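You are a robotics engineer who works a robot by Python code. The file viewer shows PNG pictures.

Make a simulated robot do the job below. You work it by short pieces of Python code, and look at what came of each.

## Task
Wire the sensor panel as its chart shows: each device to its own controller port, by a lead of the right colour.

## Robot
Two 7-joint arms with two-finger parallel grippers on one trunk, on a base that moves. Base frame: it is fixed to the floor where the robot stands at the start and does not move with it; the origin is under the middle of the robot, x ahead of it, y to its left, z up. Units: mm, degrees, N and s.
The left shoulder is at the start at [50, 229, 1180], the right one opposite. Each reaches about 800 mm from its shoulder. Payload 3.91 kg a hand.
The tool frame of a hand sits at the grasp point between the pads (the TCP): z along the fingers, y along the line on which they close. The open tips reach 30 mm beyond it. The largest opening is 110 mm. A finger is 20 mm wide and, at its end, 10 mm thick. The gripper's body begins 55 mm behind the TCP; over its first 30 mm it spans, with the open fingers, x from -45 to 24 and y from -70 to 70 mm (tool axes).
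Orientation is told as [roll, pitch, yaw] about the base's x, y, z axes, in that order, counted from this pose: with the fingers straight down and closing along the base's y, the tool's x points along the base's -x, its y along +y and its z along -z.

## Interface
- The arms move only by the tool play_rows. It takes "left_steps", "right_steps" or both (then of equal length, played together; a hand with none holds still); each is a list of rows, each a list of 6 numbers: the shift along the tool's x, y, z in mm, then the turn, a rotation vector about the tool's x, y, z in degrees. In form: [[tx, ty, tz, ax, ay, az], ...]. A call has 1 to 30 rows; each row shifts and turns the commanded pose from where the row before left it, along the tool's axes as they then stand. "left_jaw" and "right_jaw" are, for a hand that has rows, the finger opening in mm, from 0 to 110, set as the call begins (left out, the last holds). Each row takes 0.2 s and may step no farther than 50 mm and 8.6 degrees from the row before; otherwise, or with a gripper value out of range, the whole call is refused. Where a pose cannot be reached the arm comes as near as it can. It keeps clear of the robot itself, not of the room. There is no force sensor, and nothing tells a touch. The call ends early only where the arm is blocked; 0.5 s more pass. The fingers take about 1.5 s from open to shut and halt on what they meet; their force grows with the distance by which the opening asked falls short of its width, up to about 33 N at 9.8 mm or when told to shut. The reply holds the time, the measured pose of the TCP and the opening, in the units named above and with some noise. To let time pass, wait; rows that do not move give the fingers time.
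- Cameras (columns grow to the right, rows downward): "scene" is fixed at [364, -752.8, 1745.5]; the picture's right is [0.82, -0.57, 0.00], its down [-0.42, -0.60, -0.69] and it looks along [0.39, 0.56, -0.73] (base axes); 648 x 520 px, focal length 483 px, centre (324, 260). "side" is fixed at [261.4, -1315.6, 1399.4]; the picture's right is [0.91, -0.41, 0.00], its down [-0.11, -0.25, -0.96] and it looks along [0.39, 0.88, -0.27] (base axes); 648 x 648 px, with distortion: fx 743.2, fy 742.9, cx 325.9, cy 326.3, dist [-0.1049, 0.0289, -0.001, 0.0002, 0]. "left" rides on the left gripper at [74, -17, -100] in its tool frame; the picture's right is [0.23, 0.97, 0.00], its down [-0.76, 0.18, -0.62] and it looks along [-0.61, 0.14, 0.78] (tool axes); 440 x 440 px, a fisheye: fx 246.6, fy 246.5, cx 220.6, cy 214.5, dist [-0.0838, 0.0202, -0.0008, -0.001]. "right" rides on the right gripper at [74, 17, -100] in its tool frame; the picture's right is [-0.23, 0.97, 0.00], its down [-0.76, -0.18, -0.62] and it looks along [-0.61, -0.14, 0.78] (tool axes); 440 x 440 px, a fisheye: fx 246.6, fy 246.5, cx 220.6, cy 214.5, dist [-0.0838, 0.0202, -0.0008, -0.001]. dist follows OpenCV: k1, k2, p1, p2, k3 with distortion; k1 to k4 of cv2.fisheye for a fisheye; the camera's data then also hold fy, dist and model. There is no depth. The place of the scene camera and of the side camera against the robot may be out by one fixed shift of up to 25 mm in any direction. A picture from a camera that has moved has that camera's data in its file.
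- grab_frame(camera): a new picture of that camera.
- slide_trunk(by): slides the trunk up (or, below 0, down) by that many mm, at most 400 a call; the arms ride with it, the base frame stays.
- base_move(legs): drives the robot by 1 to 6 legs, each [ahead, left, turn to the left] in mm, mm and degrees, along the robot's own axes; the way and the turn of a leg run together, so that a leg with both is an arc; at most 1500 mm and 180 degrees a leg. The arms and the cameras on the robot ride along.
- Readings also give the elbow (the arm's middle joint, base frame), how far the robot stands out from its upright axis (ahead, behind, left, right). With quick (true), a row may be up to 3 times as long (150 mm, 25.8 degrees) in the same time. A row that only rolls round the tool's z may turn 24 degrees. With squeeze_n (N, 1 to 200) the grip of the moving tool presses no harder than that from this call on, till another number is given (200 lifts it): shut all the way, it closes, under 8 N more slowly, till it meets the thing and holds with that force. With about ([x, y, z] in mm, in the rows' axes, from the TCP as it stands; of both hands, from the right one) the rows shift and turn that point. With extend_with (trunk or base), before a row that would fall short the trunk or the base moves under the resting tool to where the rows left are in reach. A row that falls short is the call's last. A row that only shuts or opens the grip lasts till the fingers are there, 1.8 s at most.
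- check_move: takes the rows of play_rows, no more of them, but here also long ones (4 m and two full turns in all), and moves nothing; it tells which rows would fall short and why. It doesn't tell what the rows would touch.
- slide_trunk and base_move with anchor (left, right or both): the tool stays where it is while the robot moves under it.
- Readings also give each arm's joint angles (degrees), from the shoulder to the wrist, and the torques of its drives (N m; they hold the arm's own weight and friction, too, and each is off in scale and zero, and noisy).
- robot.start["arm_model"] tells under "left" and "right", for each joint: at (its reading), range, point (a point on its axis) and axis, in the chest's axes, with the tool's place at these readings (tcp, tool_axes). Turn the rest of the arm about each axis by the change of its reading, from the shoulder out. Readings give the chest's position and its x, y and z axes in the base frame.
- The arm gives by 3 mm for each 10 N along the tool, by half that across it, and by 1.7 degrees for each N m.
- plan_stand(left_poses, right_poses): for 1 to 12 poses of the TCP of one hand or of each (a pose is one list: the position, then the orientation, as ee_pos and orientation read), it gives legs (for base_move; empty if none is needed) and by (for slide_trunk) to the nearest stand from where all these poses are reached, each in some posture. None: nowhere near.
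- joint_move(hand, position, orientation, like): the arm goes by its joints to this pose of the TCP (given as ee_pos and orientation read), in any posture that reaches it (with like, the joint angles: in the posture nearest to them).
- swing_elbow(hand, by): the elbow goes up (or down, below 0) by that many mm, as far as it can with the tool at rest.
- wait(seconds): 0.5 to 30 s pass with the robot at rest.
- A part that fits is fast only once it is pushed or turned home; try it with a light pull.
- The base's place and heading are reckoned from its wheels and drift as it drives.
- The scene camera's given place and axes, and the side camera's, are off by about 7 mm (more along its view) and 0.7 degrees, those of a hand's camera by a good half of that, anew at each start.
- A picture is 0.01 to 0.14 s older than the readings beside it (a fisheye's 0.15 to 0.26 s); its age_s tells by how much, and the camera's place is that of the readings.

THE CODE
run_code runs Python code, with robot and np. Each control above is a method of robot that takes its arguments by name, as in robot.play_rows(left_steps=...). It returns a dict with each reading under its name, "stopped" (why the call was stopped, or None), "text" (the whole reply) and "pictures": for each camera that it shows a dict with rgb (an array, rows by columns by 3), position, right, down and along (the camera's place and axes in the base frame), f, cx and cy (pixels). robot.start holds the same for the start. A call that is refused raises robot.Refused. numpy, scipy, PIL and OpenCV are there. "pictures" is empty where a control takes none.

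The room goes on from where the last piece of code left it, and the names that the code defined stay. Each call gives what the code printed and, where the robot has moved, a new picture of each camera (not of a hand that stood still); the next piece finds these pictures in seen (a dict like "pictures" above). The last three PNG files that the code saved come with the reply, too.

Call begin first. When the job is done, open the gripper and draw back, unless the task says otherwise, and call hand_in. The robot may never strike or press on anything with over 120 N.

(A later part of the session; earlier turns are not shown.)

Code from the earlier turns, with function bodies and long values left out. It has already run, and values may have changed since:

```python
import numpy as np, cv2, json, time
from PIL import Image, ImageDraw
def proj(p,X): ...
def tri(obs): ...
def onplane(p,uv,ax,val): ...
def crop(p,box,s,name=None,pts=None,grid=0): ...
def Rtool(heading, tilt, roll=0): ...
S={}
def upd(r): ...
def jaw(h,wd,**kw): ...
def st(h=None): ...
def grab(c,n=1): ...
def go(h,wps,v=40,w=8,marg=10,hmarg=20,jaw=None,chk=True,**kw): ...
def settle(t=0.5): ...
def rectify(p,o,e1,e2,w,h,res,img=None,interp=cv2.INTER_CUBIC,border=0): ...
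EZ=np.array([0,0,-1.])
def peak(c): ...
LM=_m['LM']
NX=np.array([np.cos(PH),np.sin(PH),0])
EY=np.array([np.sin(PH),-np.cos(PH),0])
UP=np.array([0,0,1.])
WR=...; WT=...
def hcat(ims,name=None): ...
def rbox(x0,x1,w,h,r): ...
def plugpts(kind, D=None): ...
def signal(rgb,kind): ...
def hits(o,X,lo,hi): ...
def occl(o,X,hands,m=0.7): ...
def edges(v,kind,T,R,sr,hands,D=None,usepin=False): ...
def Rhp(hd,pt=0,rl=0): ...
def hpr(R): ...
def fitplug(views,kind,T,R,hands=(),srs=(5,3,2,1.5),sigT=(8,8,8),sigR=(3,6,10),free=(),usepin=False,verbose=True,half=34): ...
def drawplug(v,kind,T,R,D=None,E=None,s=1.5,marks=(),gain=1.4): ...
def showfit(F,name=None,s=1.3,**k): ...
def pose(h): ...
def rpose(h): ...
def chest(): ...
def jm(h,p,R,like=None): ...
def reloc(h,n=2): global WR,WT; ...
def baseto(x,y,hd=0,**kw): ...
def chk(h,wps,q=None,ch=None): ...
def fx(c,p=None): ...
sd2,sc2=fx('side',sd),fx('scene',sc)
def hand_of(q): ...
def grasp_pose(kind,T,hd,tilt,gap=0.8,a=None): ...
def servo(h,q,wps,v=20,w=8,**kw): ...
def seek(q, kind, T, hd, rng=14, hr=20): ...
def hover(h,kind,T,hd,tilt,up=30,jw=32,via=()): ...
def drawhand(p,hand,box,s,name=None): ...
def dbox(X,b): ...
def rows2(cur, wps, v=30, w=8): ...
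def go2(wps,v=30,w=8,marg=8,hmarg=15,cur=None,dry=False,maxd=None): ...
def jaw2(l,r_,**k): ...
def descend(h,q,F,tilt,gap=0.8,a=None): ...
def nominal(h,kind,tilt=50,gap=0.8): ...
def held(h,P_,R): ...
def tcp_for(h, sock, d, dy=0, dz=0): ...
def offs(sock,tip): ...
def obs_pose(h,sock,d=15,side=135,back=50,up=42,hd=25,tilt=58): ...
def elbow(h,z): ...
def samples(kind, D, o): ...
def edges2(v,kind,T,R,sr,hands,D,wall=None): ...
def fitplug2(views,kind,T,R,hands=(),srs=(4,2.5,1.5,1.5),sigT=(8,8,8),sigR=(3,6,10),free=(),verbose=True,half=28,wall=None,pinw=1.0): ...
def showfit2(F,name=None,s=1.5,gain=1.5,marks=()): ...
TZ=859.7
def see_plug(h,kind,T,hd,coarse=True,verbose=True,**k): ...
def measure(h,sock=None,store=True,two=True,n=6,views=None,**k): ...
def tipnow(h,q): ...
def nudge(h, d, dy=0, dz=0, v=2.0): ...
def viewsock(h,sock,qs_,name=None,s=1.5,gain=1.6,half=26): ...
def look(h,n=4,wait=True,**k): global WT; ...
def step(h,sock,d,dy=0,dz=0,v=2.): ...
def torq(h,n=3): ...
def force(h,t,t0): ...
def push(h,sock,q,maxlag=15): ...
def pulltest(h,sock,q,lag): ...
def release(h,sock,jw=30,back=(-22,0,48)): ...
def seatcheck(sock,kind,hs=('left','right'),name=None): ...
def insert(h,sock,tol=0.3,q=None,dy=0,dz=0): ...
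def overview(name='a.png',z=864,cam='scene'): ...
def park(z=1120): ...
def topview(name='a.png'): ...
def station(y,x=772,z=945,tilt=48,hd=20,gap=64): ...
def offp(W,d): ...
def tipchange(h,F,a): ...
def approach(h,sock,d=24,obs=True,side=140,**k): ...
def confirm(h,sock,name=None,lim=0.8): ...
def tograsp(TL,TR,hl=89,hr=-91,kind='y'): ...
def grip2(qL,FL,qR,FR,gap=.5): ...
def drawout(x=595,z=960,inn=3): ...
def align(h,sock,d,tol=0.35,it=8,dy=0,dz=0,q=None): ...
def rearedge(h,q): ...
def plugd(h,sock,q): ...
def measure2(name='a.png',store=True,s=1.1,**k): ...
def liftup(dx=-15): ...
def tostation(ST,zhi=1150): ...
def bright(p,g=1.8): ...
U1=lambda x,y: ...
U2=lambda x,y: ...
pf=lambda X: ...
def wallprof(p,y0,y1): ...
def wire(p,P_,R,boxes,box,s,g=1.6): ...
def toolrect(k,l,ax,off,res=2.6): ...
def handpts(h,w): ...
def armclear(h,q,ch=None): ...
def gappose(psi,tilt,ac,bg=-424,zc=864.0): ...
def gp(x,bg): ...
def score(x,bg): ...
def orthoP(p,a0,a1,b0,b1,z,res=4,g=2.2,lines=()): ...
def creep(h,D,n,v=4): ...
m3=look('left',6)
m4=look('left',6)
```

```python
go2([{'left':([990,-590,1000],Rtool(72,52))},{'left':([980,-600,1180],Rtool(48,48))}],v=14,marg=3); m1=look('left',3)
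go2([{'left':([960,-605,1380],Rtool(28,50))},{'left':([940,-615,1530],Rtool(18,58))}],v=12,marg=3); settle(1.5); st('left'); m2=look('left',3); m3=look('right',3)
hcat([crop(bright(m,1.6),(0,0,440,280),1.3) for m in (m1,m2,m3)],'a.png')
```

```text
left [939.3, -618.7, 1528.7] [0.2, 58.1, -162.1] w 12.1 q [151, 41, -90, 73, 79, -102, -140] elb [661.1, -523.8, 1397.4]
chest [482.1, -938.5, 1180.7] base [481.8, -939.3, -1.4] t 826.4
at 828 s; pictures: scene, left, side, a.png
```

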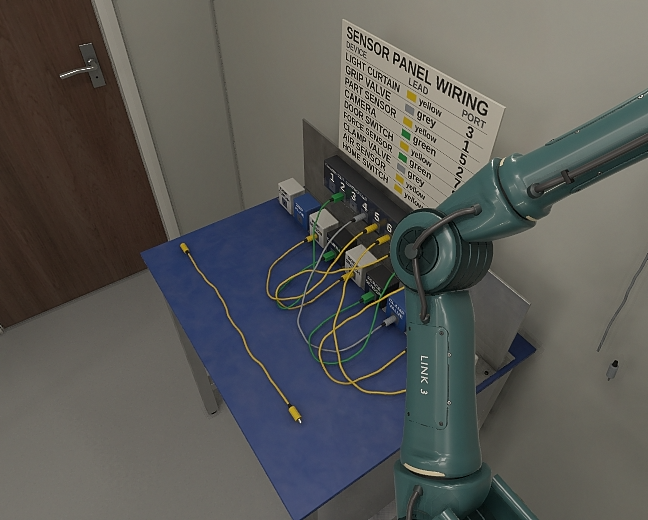

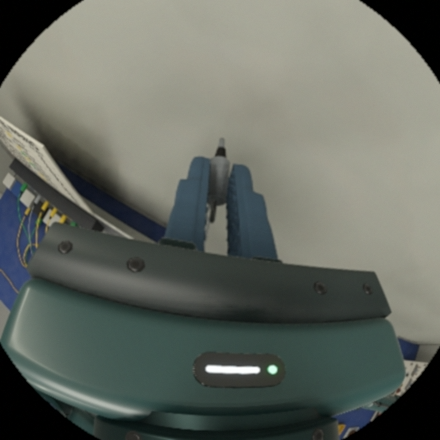

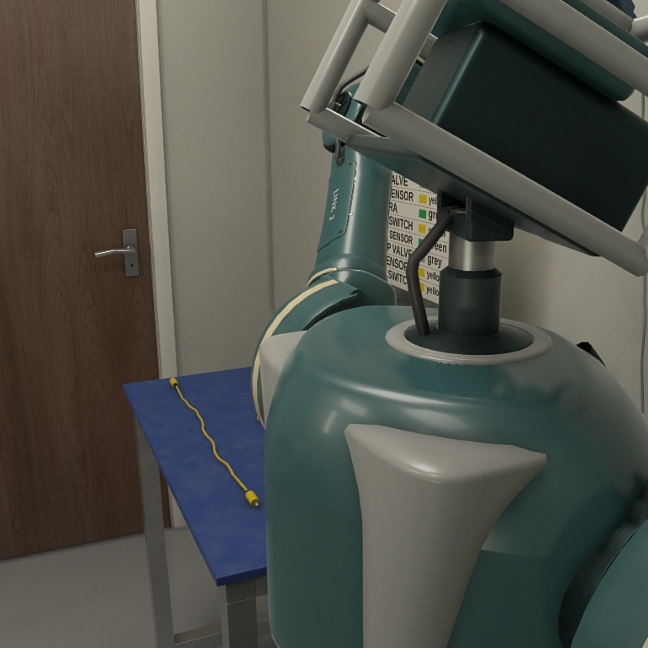

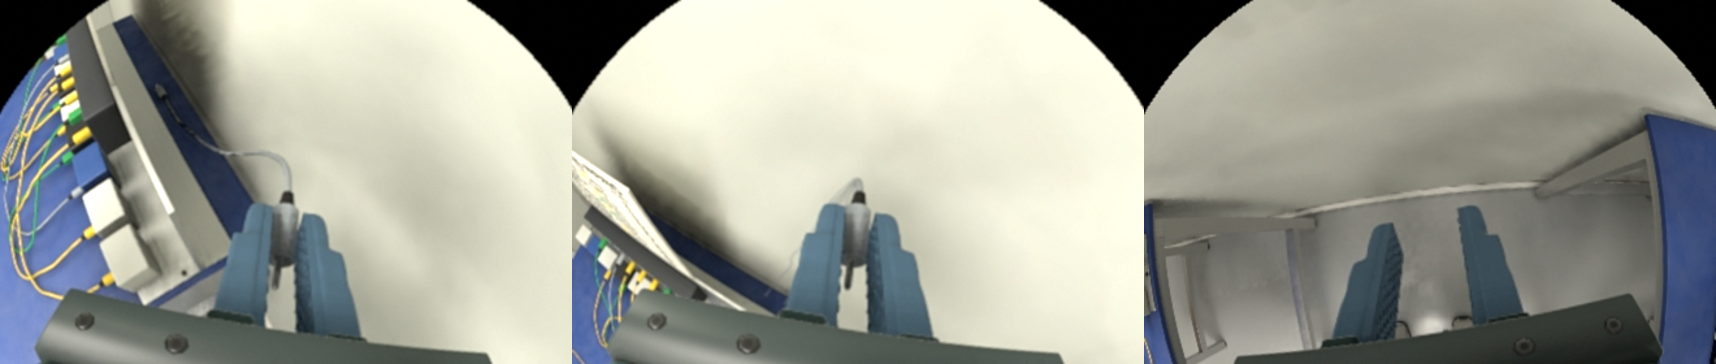

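```python
ims=[crop(seen['scene'],(560,240,648,420),3.5)]
for t in (0.5,3,6,6):
    settle(t); ims.append(crop(grab('scene'),(560,240,648,420),3.5))
hcat(ims,'a.png')
```

```text
at 849 s; pictures: scene, side, a.png
```

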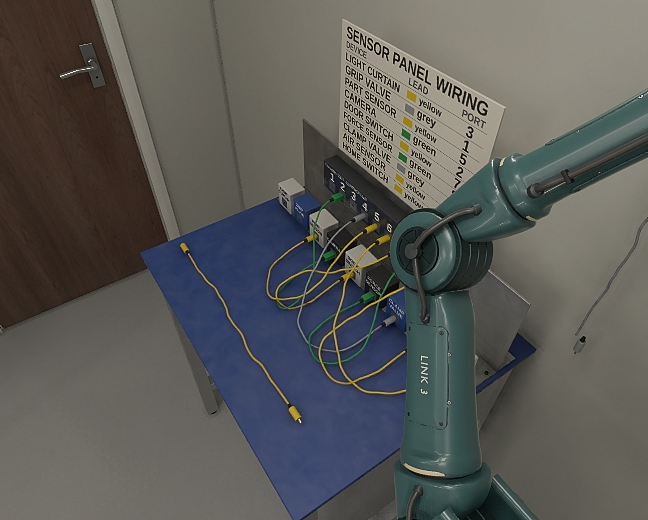

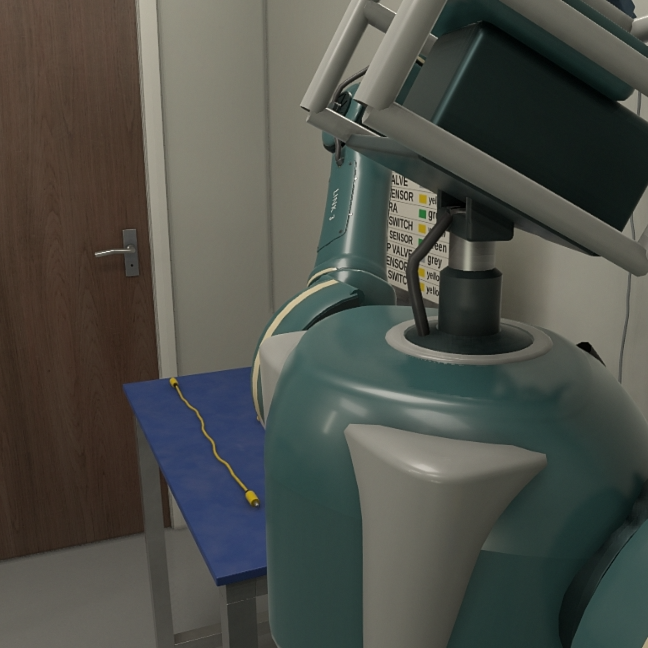

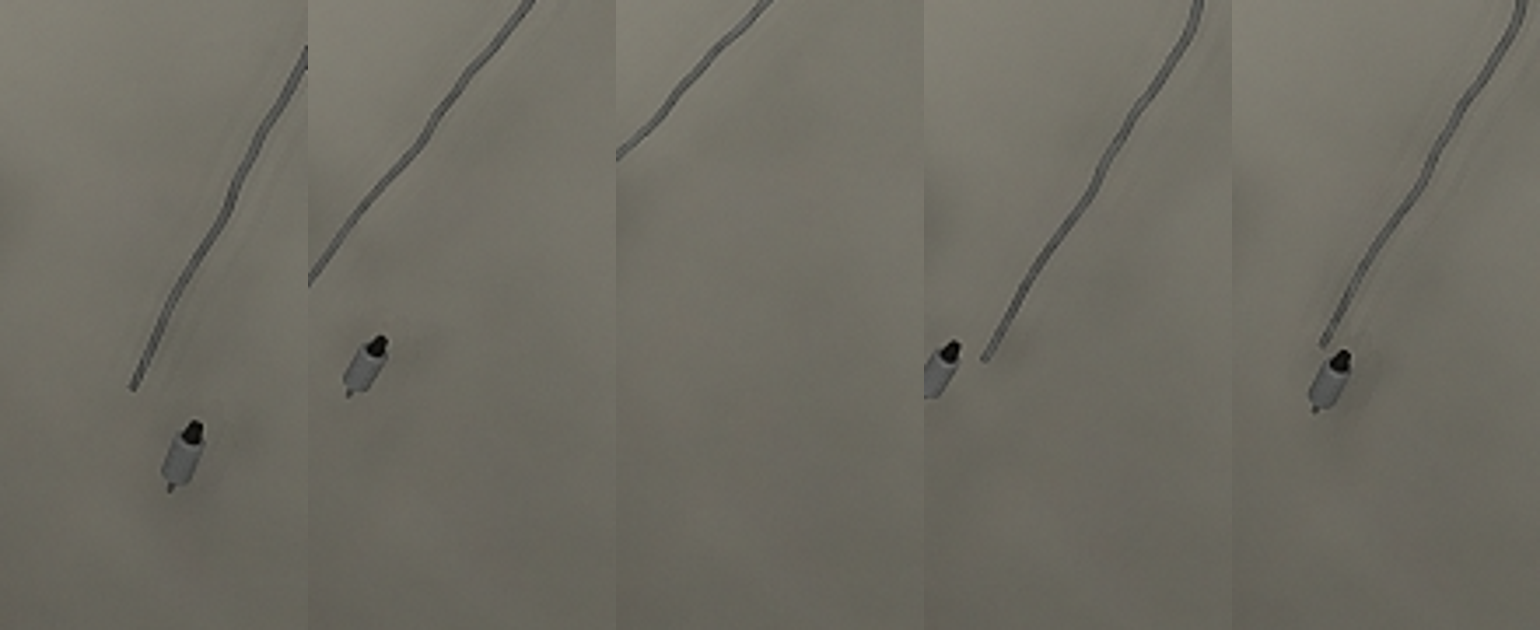

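```python
settle(20)
upd(robot.base_move(legs=[[-200,65,0],[-280,0,0]])); settle(3); st()
c=chest(); baseto(10,-330); settle(8); st()
```

```text
STOPPED: stopped in leg 2: the robot was blocked (the scanner: something stands in the base's way); the commanded pose is now the measured one
left [500.6, -549.5, 1529.0] [0.2, 58.2, -162.4] w 12.1 q [151, 41, -90, 73, 79, -102, -140] elb [219.6, -454.0, 1399.7]
right [453.4, -1033.8, 1080.5] [0.3, 30.2, -175.9] w 29.5 q [105, 51, -92, 132, 74, -84, -104] elb [280.8, -1331.1, 1234.9]
chest [40.4, -866.3, 1180.9] base [39.8, -864.1, -1.2] t 884.0
left [463.8, -2.4, 1528.6] [0.3, 58.1, -161.5] w 12.1 q [151, 41, -90, 73, 79, -102, -140] elb [183.3, 88.1, 1393.5]
right [424.3, -488.2, 1079.9] [0.2, 30.2, -175.1] w 29.5 q [105, 51, -92, 132, 74, -84, -104] elb [257.1, -787.3, 1233.9]
chest [8.2, -327.4, 1180.8] base [9.4, -327.9, -0.5] t 897.4
at 897 s; pictures: scene, right, left, side
```

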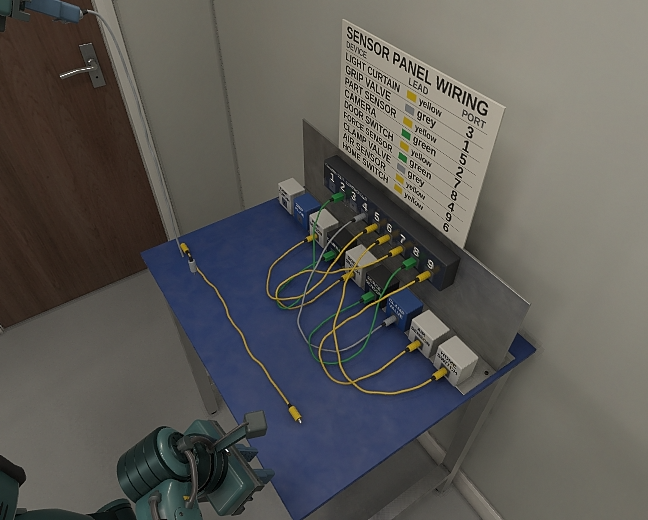

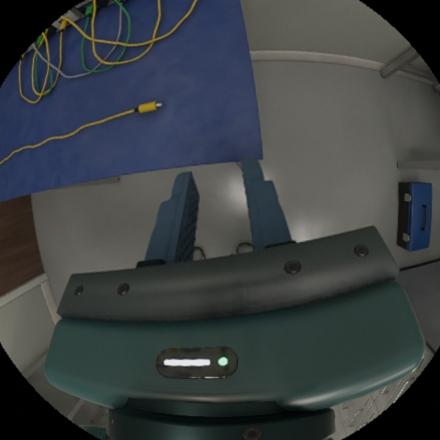

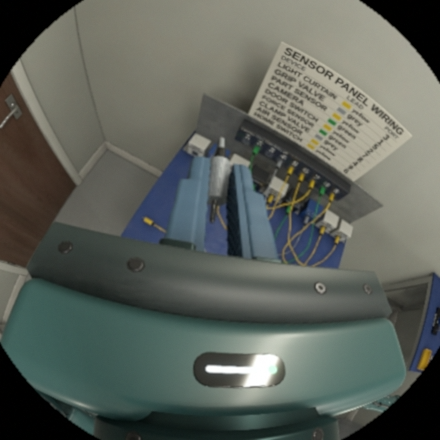

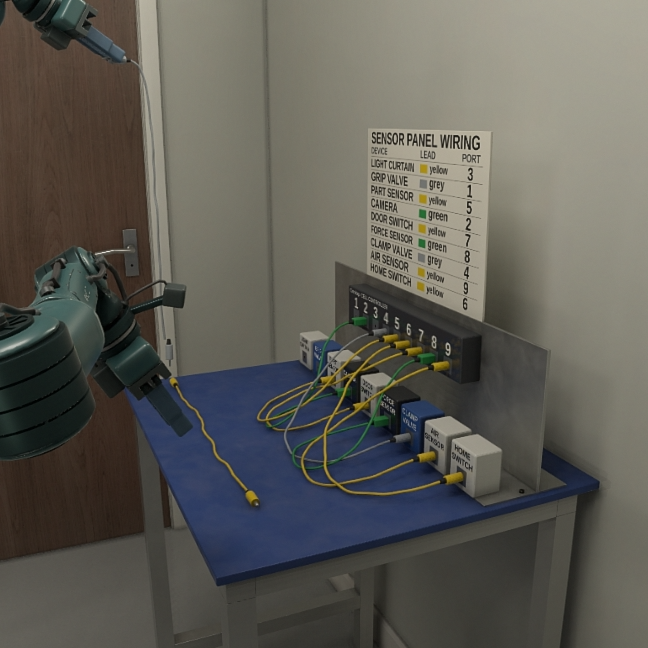

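```python
baseto(10,-160)
go2([{'right':([560,-380,1090],Rtool(0,62))}]); settle(12); reloc('right'); q=look('right',verbose=True); st()
s1,s2=fx('side',grab('side')),fx('scene',grab('scene'))
hcat([crop(s1,(100,280,260,420),3.5,grid=20),crop(s2,(110,170,270,310),3.5,grid=20)],'a.png')
print(proj(s1,[515,185,930]),proj(s2,[515,185,930]))
```

```text
reloc weak 0 -1
right n 0 err -1.00 dx [0. 0. 0. 0. 0. 0.] tcp [ 558.31 -379.5  1089.91]
left [468.3, 167.4, 1529.6] [0.3, 58.1, -161.4] w 12.1 q [151, 41, -90, 73, 79, -102, -140] elb [188.0, 257.1, 1396.5]
right [561.6, -379.0, 1089.7] [-0.1, 61.7, 179.8] w 29.5 q [95, 58, -96, 122, 31, -66, -100] elb [242.4, -639.2, 1191.4]
chest [14.7, -156.6, 1180.7] base [16.0, -159.9, -0.4] t 918.2
[148.2  356.61] [160.91 238.27]
at 918 s; pictures: scene, right, left, side, a.png
```

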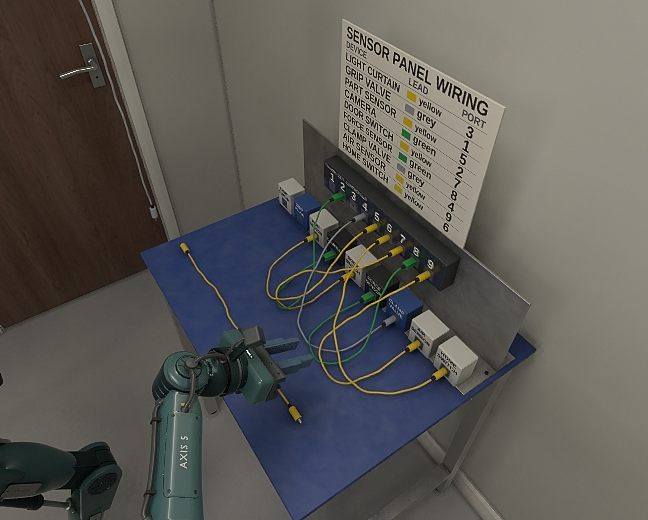

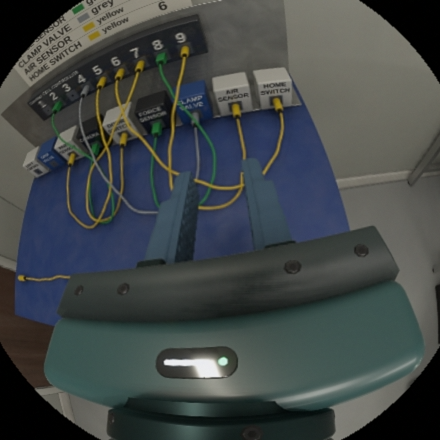

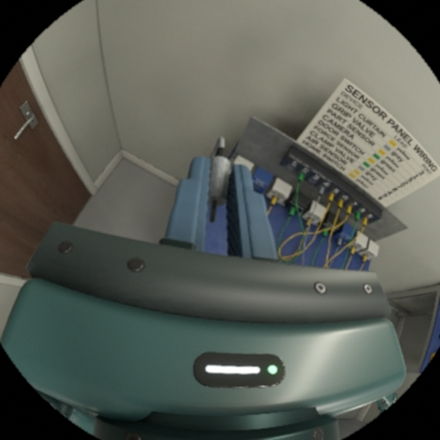

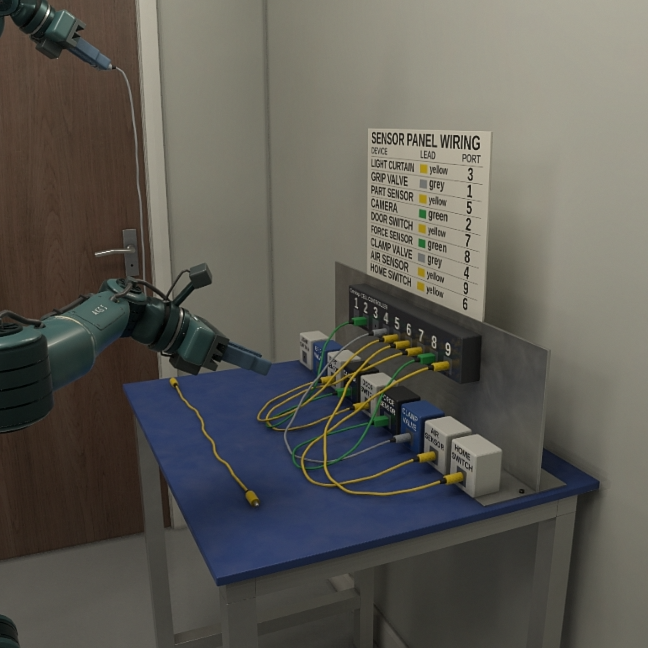

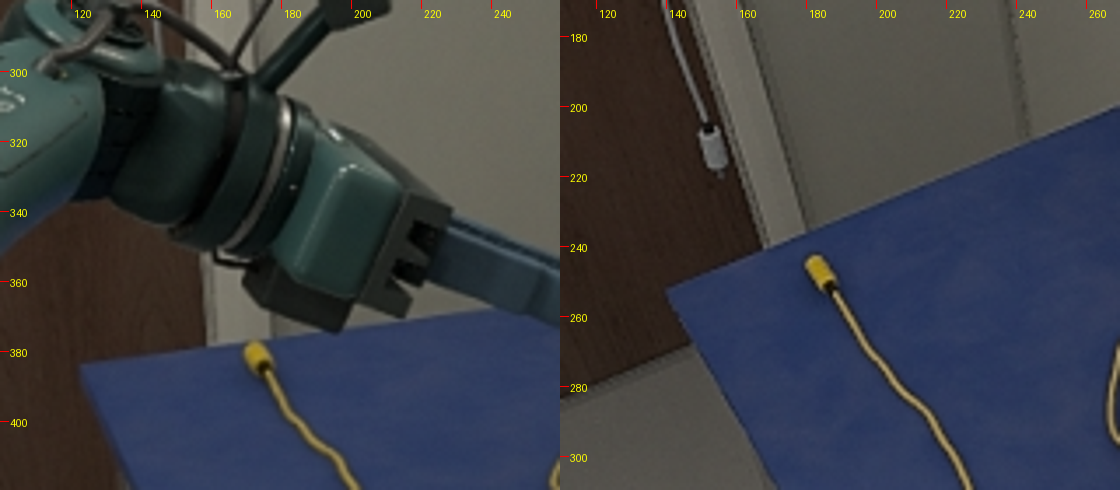

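```python
go2([{'right':([730,-400,1070],Rtool(0,62))}]); settle(); reloc('right'); q=look('right',verbose=True)
go2([{'right':([560,-480,1120],Rtool(0,40))},{'right':([420,-430,1130],Rtool(0,20))}]); settle(4)
s1,s2=fx('side',grab('side')),fx('scene',grab('scene')); st()
print(tri([(s1,(170,365)),(s2,(194,274))]))
print(onplane(s2,(155,220),1,190),onplane(s2,(155,220),1,170))
hcat([crop(s1,(100,280,220,400),3.5,grid=20),crop(s2,(110,170,230,290),3.5,grid=20)],'a.png')
```

```text
reloc weak 0 -1
right n 0 err -1.00 dx [0. 0. 0. 0. 0. 0.] tcp [ 729.12 -402.56 1071.62]
left [470.4, 166.9, 1529.1] [0.3, 58.1, -161.4] w 12.1 q [151, 41, -90, 73, 79, -102, -140] elb [187.3, 258.2, 1400.1]
right [422.3, -429.5, 1127.9] [0.0, 20.1, 179.4] w 29.5 q [117, 68, -94, 124, 93, -90, -123] elb [184.4, -668.5, 1239.2]
chest [15.8, -158.0, 1183.9] base [16.0, -159.9, -0.4] t 928.5
(array([522.57,  -6.84, 969.76]), [1.1, 0.9])
[516.55 190.   985.92] [ 513.16  170.   1002.53]
at 929 s; pictures: scene, right, side, a.png
```

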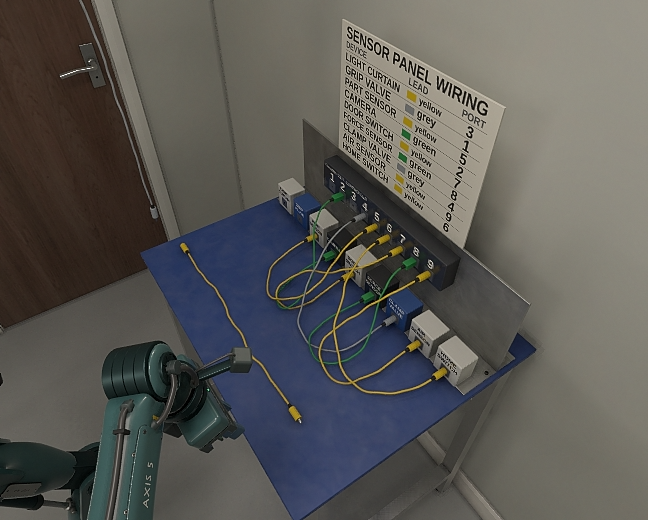

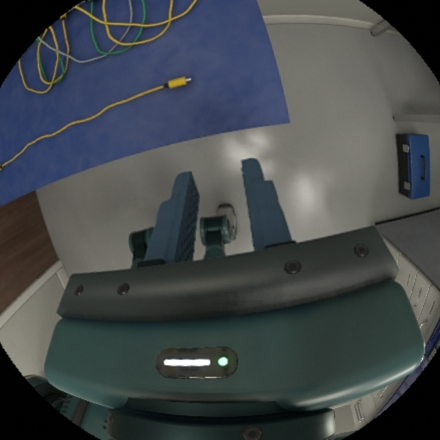

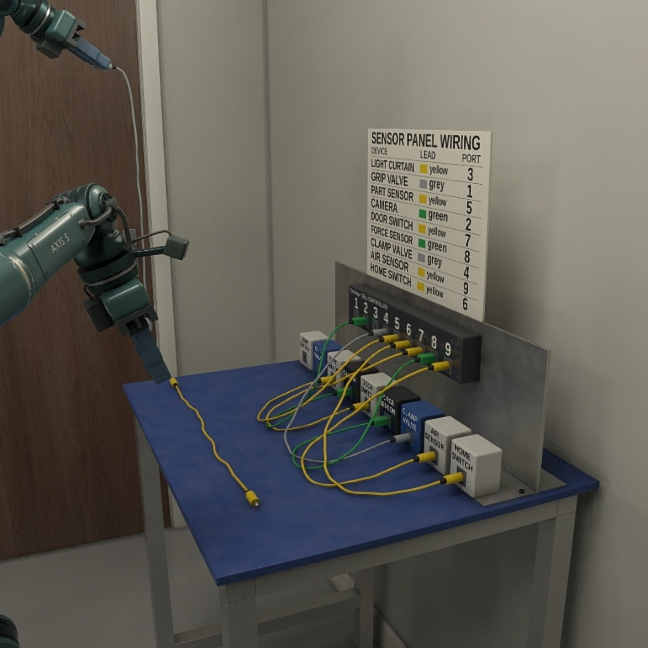

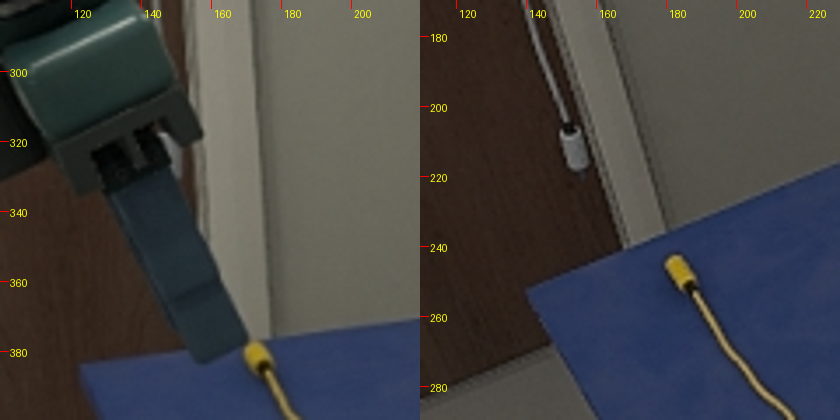

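```python
r1=look('right',4)
print('now  corner',onplane(r1,(289.5,123),2,TZ),'plug front',onplane(r1,(186,81),2,866.7))
print('true corner',onplane(sd2,(217,580),2,TZ),'plug front',onplane(s2,(298,418),2,866.7))
ims=[rectify(q,LM['D9']['X']-EY*200+UP*190,EY,EZ,280,230,2.5)]
im=Image.fromarray(ims[0]); d=ImageDraw.Draw(im)
for k in ('D9','D8','D7','P9','N9','N8'):
    e=LM[k]['X']-(LM['D9']['X']-EY*200+UP*190); u,v=e@EY*2.5,e@EZ*2.5
    if k[0]=='D': d.ellipse([u-3,v-3,u+3,v+3],outline=(255,0,0))
im.save('a.png')
```

```text
now  corner [ 456.87 -531.41  859.7 ] plug front [ 560.18 -386.17  866.7 ]
true corner [ 452.45 -532.76  859.7 ] plug front [ 556.19 -372.31  866.7 ]
at 929 s; pictures: scene, side, a.png
```

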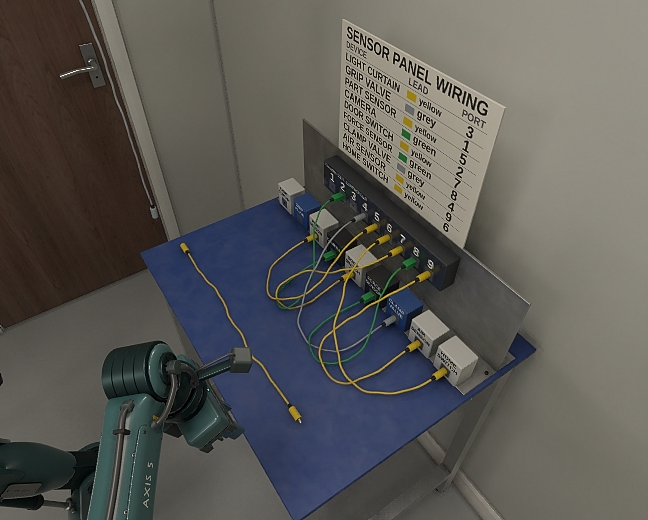

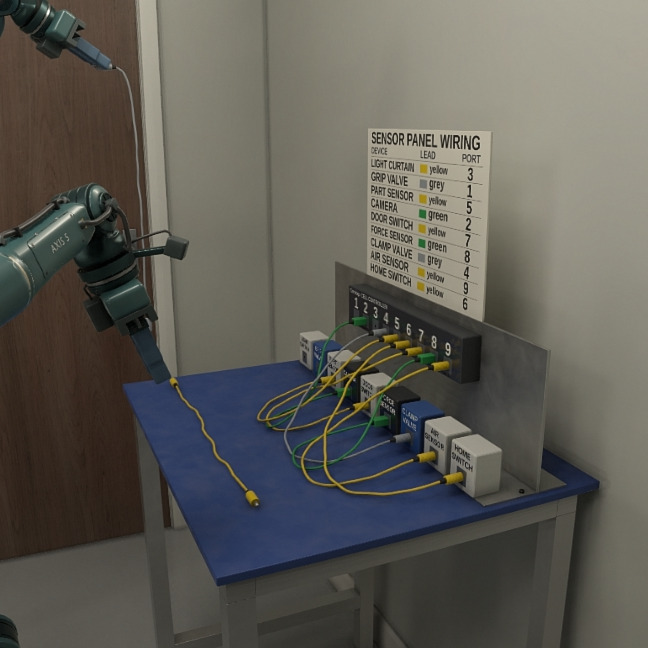

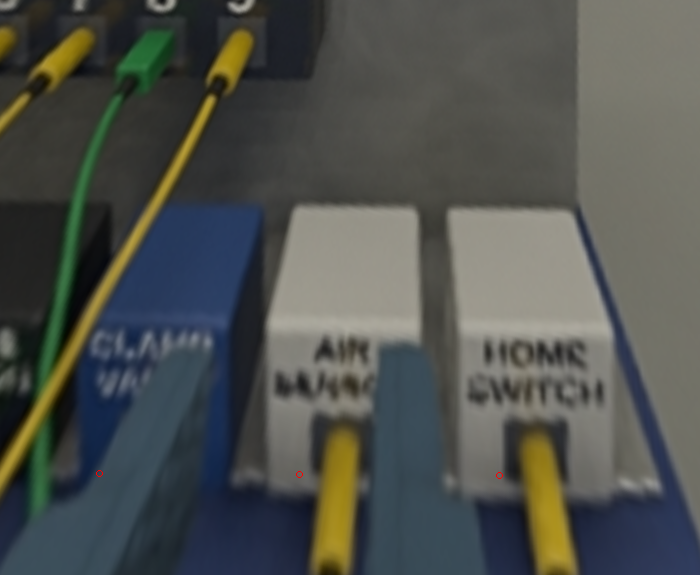

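```python
WT=WT+np.array([-4.5,14,0]); q2=grab('right'); 
q0=dict(q); 
print(pose('left')[0])
def hang(R): u=R[:,2]*[1,1,0]; return u/np.linalg.norm(u)
go2([{'left':([462,175,1430],Rtool(24,54))}],v=12); settle(4); ims=[crop(grab('scene'),(110,150,330,520),1.6)]
plan=[(1340,32,50,-80),(1250,41,48,-95),(1160,51,48,-100),(1070,62,50,-100),(990,73,53,-90)]
for z,hd,tl,dy in plan:
    upd(robot.base_move(legs=[[0,dy*0.45,0]]))
    p,R0_=pose('left'); R=Rtool(hd,tl); tgt=p+52*(hang(R0_)-hang(R)); tgt[0]=512-52*hang(R)[0]; tgt[2]=z
    go2([{'left':(tgt,R)}],v=12)
    upd(robot.base_move(legs=[[0,dy*0.55,0]])); print(pose('left')[0]); ims.append(crop(grab('scene'),(110,150,330,520),1.6))
    if z==1250: break
hcat(ims,'a.png'); st()
```

```text
[ 458.57  180.92 1529.1 ]
[ 468.07   90.69 1341.3 ]
[ 471.49  -13.48 1249.2 ]
left [481.8, -27.6, 1249.2] [-0.1, 47.8, -139.5] w 12.1 q [132, 53, -102, 114, 73, -106, -90] elb [218.6, 132.8, 1313.3]
right [418.4, -605.5, 1128.1] [-0.1, 20.1, 179.3] w 29.5 q [117, 68, -94, 124, 93, -90, -123] elb [181.7, -841.8, 1241.5]
chest [13.1, -332.2, 1180.8] base [12.6, -330.0, -0.7] t 945.4
at 945 s; pictures: scene, right, left, side, a.png
```

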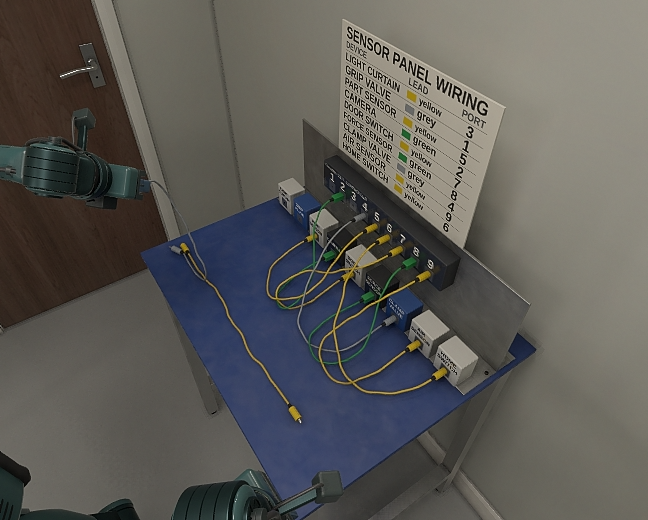

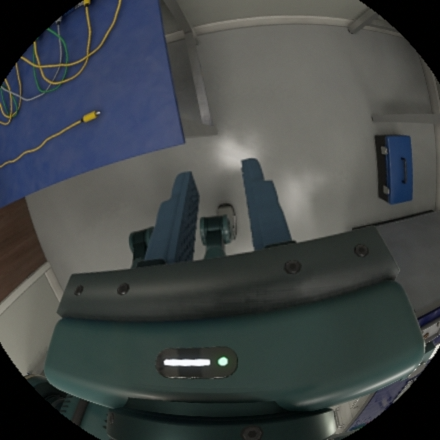

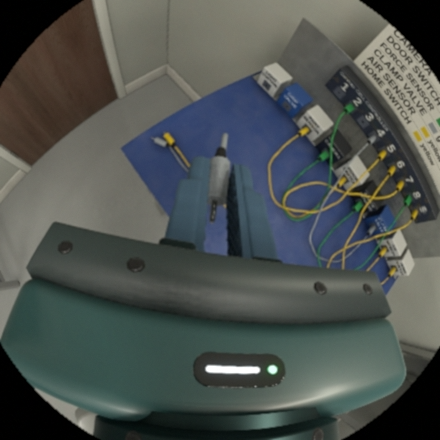

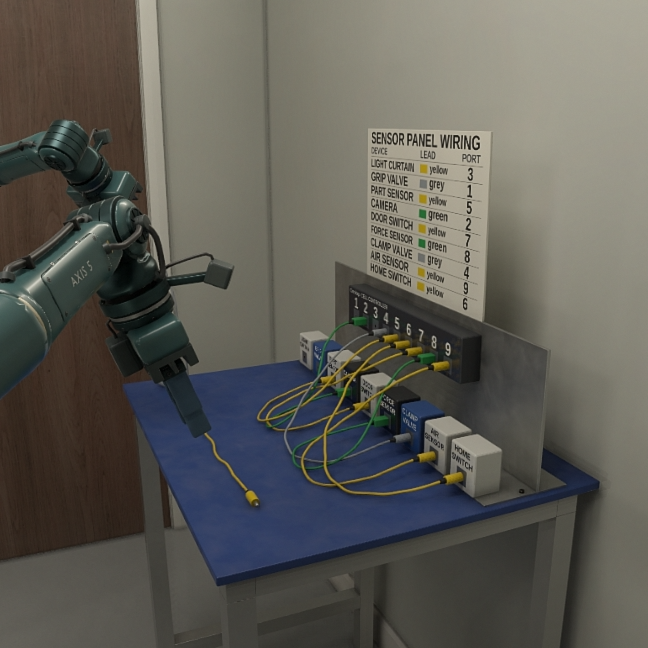

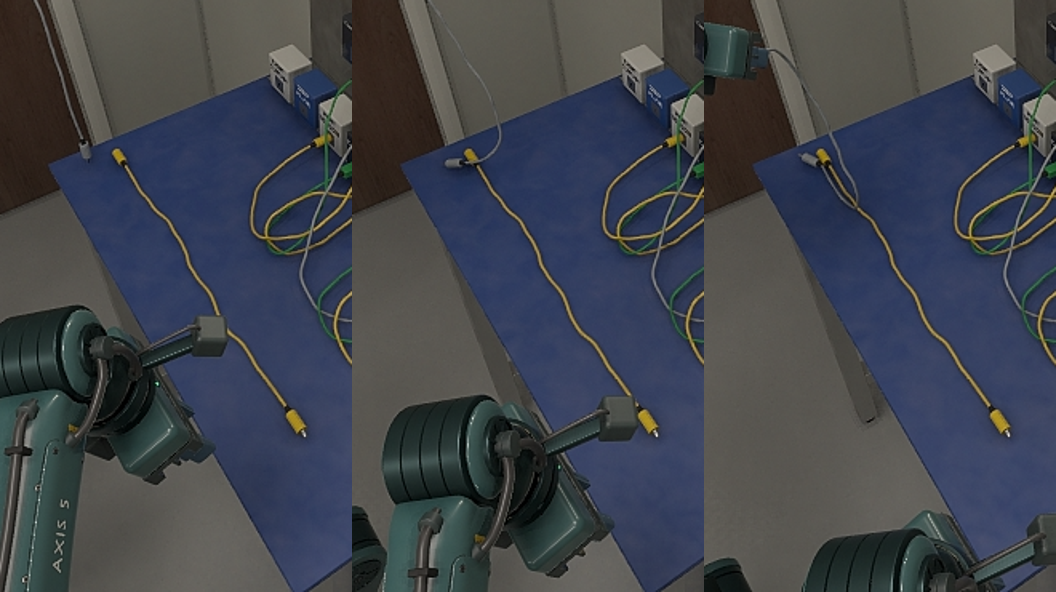

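```python
ims=[]
for z,hd,tl,dy in [(1160,51,48,-115),(1070,62,50,-125),(990,73,53,-115),(925,84,58,-70)]:
    upd(robot.base_move(legs=[[0,dy*0.4,0]]))
    p,R0_=pose('left'); R=Rtool(hd,tl); tgt=p+52*(hang(R0_)-hang(R)); tgt[0]=498-52*hang(R)[0]; tgt[2]=z
    go2([{'left':(tgt,R)}],v=12)
    upd(robot.base_move(legs=[[0,dy*0.6,0]])); print(pose('left')[0])
st(); overview('a.png')
```

```text
[ 464.12 -132.94 1159.5 ]
[ 474.63 -262.76 1070.9 ]
[ 482.24 -378.91  989.6 ]
[ 491.6  -450.34  924.6 ]
left [498.5, -464.6, 924.6] [-0.1, 57.6, -96.7] w 12.1 q [91, 27, -121, 90, 62, -110, -30] elb [348.3, -398.7, 1180.1]
right [413.7, -1022.5, 1129.0] [0.0, 20.1, 179.2] w 29.5 q [117, 68, -94, 124, 93, -90, -123] elb [174.5, -1262.8, 1245.2]
chest [8.6, -749.6, 1183.0] base [10.7, -751.2, -0.5] t 964.6
at 965 s; pictures: scene, right, left, side, a.png
```

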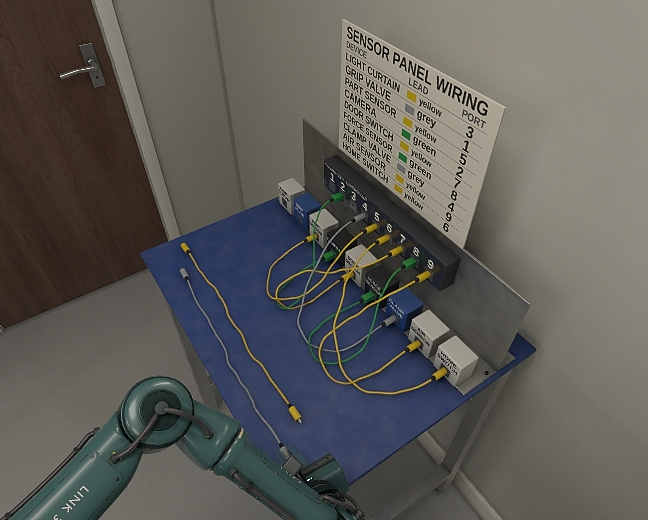

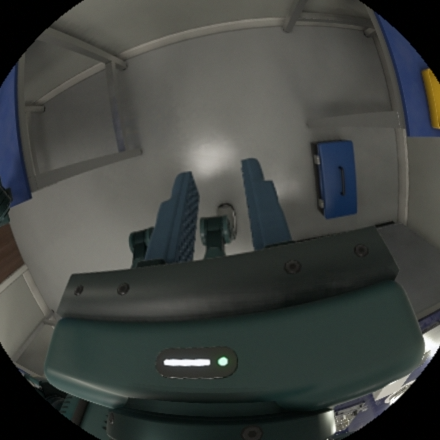

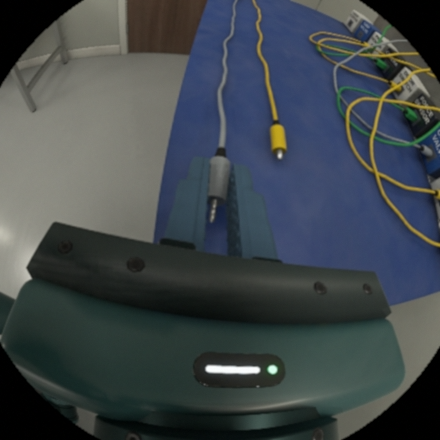

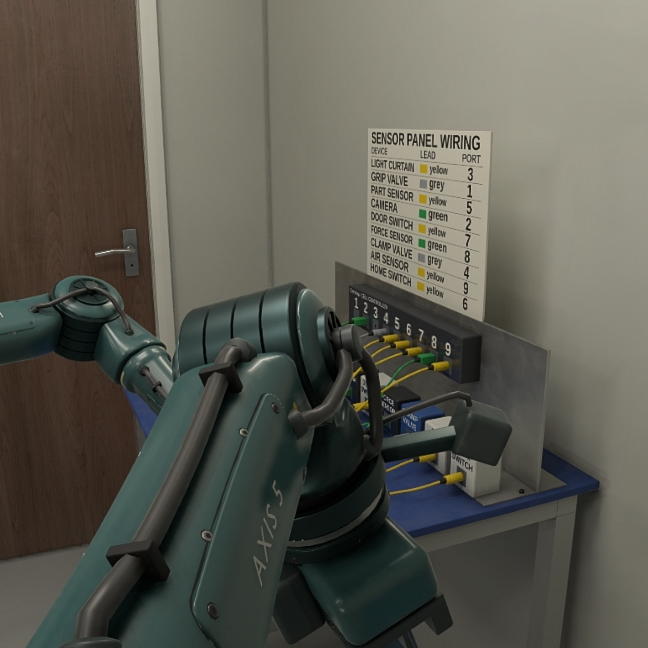

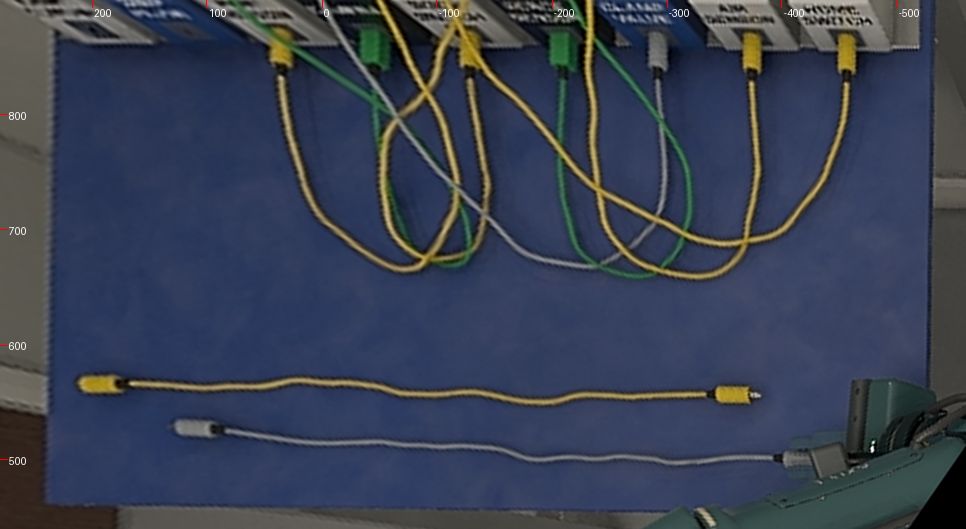

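```python
import inspect
print(st())
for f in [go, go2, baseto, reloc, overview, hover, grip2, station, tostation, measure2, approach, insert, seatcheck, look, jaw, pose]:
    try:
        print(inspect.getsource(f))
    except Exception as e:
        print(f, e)
```

```text
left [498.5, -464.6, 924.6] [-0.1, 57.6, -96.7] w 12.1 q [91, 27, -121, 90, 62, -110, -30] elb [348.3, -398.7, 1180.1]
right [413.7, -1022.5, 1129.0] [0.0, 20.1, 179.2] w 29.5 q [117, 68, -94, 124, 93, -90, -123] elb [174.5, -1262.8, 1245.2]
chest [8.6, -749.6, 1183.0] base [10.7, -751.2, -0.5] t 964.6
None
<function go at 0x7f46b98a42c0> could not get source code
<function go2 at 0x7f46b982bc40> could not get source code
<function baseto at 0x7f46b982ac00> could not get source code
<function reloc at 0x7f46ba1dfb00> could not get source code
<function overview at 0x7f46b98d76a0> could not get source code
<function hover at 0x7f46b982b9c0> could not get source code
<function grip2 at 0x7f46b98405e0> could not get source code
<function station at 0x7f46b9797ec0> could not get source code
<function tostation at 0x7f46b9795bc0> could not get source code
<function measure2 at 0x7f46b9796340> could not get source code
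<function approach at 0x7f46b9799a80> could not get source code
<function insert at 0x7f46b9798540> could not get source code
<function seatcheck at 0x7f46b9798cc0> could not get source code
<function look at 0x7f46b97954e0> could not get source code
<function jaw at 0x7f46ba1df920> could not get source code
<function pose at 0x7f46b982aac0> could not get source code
at 965 s; pictures: none, as the robot has not moved
```

```python
import glob
fs=sorted(glob.glob('lib*.py'),key=lambda s:int(''.join(c for c in s if c.isdigit()) or 0))
import re
src='\n'.join(open(f).read() for f in fs)
def show(*names):
    for n in names:
        ms=list(re.finditer(r'^def '+n+r'\(.*?(?=^\S)',src+'\nX',re.S|re.M))
        print(ms[-1].group(0) if ms else 'NO '+n)
show('go2','baseto','reloc','overview','elbow','hover','grip2')
```

```text
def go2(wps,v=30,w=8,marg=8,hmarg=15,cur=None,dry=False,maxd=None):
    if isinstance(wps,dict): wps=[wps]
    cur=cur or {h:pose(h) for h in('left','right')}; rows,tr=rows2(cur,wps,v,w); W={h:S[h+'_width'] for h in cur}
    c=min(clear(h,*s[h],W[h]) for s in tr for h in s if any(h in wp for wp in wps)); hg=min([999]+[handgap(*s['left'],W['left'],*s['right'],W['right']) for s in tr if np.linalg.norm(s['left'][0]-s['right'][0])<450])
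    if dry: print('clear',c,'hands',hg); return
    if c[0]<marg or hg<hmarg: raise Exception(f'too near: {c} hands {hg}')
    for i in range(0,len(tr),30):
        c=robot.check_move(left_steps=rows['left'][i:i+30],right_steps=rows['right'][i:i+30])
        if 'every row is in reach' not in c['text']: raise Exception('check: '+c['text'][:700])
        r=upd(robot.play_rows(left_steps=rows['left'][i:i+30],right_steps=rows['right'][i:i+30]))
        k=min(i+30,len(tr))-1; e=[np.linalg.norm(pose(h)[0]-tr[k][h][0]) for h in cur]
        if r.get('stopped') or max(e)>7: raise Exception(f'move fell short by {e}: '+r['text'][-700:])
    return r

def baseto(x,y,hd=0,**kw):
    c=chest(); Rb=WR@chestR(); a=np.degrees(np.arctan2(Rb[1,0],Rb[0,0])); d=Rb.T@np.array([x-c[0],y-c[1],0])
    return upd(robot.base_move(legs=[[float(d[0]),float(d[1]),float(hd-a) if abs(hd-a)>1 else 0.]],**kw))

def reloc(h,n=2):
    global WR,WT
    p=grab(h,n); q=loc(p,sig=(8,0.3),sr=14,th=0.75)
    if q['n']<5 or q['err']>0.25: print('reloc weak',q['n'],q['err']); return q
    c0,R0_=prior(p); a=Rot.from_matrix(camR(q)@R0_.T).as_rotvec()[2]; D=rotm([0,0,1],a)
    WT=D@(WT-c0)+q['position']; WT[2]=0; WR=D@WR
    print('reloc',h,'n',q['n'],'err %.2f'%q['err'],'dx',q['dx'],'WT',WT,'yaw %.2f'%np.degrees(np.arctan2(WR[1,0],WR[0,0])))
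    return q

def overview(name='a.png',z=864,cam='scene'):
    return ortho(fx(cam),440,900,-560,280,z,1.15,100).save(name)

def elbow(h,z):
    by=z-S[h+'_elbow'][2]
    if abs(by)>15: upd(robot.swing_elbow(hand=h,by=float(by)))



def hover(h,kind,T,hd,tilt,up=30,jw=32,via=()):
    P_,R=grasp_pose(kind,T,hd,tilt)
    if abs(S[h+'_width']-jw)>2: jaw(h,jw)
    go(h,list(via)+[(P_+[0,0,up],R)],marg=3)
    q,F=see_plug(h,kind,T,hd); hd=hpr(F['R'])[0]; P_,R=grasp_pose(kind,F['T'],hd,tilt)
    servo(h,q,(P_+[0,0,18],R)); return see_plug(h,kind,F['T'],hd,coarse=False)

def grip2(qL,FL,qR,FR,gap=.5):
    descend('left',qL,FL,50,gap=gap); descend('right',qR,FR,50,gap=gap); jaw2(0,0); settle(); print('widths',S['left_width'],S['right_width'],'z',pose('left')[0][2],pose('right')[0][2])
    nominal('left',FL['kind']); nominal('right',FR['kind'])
at 965 s; pictures: none, as the robot has not moved
```

```python
show('station','tostation','offp','measure2','tcp_for','approach','insert','seatcheck','look')
```

```text
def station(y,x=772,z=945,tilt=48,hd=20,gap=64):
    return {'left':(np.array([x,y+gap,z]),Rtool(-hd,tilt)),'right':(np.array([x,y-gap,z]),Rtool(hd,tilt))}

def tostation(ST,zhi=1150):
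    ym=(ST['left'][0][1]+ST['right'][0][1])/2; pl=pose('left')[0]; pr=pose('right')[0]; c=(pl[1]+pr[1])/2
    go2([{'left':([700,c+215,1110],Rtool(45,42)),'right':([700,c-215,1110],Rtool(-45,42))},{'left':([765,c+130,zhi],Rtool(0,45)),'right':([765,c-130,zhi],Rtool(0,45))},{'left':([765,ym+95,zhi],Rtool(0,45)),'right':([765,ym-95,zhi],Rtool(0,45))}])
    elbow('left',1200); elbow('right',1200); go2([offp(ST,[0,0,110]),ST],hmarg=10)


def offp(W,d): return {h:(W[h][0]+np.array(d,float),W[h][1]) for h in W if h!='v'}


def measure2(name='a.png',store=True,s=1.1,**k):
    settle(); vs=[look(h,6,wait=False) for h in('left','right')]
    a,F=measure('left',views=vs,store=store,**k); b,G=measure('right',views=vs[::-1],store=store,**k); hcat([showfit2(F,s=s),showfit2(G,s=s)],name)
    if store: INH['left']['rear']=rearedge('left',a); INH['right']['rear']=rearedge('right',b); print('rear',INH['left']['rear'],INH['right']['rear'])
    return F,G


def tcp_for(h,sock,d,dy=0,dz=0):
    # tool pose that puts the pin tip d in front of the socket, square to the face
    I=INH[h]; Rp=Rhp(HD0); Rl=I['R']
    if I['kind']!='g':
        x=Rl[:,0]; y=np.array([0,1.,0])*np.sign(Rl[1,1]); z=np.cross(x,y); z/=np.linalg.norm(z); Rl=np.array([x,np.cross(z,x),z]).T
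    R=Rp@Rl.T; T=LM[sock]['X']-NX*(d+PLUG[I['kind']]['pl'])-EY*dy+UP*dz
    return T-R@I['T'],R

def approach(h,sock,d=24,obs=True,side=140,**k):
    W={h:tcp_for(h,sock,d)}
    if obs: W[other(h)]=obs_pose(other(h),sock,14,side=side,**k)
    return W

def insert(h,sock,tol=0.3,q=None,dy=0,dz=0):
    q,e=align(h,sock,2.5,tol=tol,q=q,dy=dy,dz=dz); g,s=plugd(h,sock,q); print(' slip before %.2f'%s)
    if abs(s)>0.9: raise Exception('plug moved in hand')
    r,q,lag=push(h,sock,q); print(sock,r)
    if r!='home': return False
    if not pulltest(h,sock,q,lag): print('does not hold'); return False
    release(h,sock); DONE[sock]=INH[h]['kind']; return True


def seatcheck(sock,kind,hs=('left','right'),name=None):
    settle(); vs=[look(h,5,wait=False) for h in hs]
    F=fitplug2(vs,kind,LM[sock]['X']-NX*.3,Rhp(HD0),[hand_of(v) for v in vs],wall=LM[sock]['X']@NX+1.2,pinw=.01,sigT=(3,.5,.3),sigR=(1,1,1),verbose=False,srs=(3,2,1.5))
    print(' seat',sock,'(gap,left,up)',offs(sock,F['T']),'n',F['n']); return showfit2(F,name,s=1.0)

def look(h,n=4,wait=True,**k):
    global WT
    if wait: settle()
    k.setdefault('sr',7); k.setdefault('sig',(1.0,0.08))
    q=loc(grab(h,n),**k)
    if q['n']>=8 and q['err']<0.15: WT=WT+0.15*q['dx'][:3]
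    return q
at 965 s; pictures: none, as the robot has not moved
```

```python
print(pose('left'),WT,WR)
show('ortho','fx','nominal','descend','grasp_pose','see_plug','liftup','tograsp','creep')
overview()
p=grab('left'); from PIL import Image
Image.fromarray(p['rgb']).resize((880,880),Image.LANCZOS).save('b.png')
Image.fromarray(grab('side')['rgb']).save('c.png')
```

```text
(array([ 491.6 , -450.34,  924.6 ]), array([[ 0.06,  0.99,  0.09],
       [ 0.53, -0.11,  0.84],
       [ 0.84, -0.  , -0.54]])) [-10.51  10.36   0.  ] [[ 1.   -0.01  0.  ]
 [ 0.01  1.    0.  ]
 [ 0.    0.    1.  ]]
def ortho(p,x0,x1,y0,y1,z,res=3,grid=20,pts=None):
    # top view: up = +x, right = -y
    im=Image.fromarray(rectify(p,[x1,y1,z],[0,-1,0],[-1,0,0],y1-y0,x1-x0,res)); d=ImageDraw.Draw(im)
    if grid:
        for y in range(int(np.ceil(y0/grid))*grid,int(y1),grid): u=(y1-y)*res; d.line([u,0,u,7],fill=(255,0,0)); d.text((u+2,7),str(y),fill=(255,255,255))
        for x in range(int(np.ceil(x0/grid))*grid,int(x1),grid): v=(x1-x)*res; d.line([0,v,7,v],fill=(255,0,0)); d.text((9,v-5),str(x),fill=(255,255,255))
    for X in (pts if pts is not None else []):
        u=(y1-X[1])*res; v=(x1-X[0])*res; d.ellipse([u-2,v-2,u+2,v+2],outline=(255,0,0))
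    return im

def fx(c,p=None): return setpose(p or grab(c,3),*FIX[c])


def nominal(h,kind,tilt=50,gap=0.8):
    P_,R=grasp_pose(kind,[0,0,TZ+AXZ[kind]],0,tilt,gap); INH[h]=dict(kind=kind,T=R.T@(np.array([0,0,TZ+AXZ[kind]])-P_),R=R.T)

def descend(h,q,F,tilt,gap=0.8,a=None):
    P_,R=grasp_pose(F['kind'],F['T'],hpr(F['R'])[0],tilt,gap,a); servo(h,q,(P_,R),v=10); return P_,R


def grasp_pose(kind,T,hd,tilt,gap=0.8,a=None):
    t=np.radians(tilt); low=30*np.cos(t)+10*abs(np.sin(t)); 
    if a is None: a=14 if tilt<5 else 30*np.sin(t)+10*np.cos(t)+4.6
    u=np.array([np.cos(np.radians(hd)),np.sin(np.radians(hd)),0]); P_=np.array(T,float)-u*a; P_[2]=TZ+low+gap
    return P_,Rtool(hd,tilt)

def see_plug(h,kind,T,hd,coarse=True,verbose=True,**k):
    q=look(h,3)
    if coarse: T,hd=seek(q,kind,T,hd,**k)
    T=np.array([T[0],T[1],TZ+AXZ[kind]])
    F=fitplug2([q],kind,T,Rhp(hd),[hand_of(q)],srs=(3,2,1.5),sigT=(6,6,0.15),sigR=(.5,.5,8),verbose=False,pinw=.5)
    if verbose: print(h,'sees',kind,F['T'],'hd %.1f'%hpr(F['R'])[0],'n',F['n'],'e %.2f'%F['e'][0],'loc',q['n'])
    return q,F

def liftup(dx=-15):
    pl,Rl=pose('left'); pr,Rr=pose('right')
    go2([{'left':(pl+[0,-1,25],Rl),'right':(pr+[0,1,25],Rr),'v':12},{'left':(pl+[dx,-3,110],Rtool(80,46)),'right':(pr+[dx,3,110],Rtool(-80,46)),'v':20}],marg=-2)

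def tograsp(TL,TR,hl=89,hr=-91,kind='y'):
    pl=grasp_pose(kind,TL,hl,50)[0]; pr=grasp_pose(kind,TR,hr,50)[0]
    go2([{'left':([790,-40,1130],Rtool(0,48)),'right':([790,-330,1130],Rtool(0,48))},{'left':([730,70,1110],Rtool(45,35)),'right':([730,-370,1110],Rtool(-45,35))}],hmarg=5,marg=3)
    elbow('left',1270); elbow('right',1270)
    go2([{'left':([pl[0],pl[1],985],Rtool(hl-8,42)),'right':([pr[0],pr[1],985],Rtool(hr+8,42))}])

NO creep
at 965 s; pictures: a.png, b.png, c.png
```

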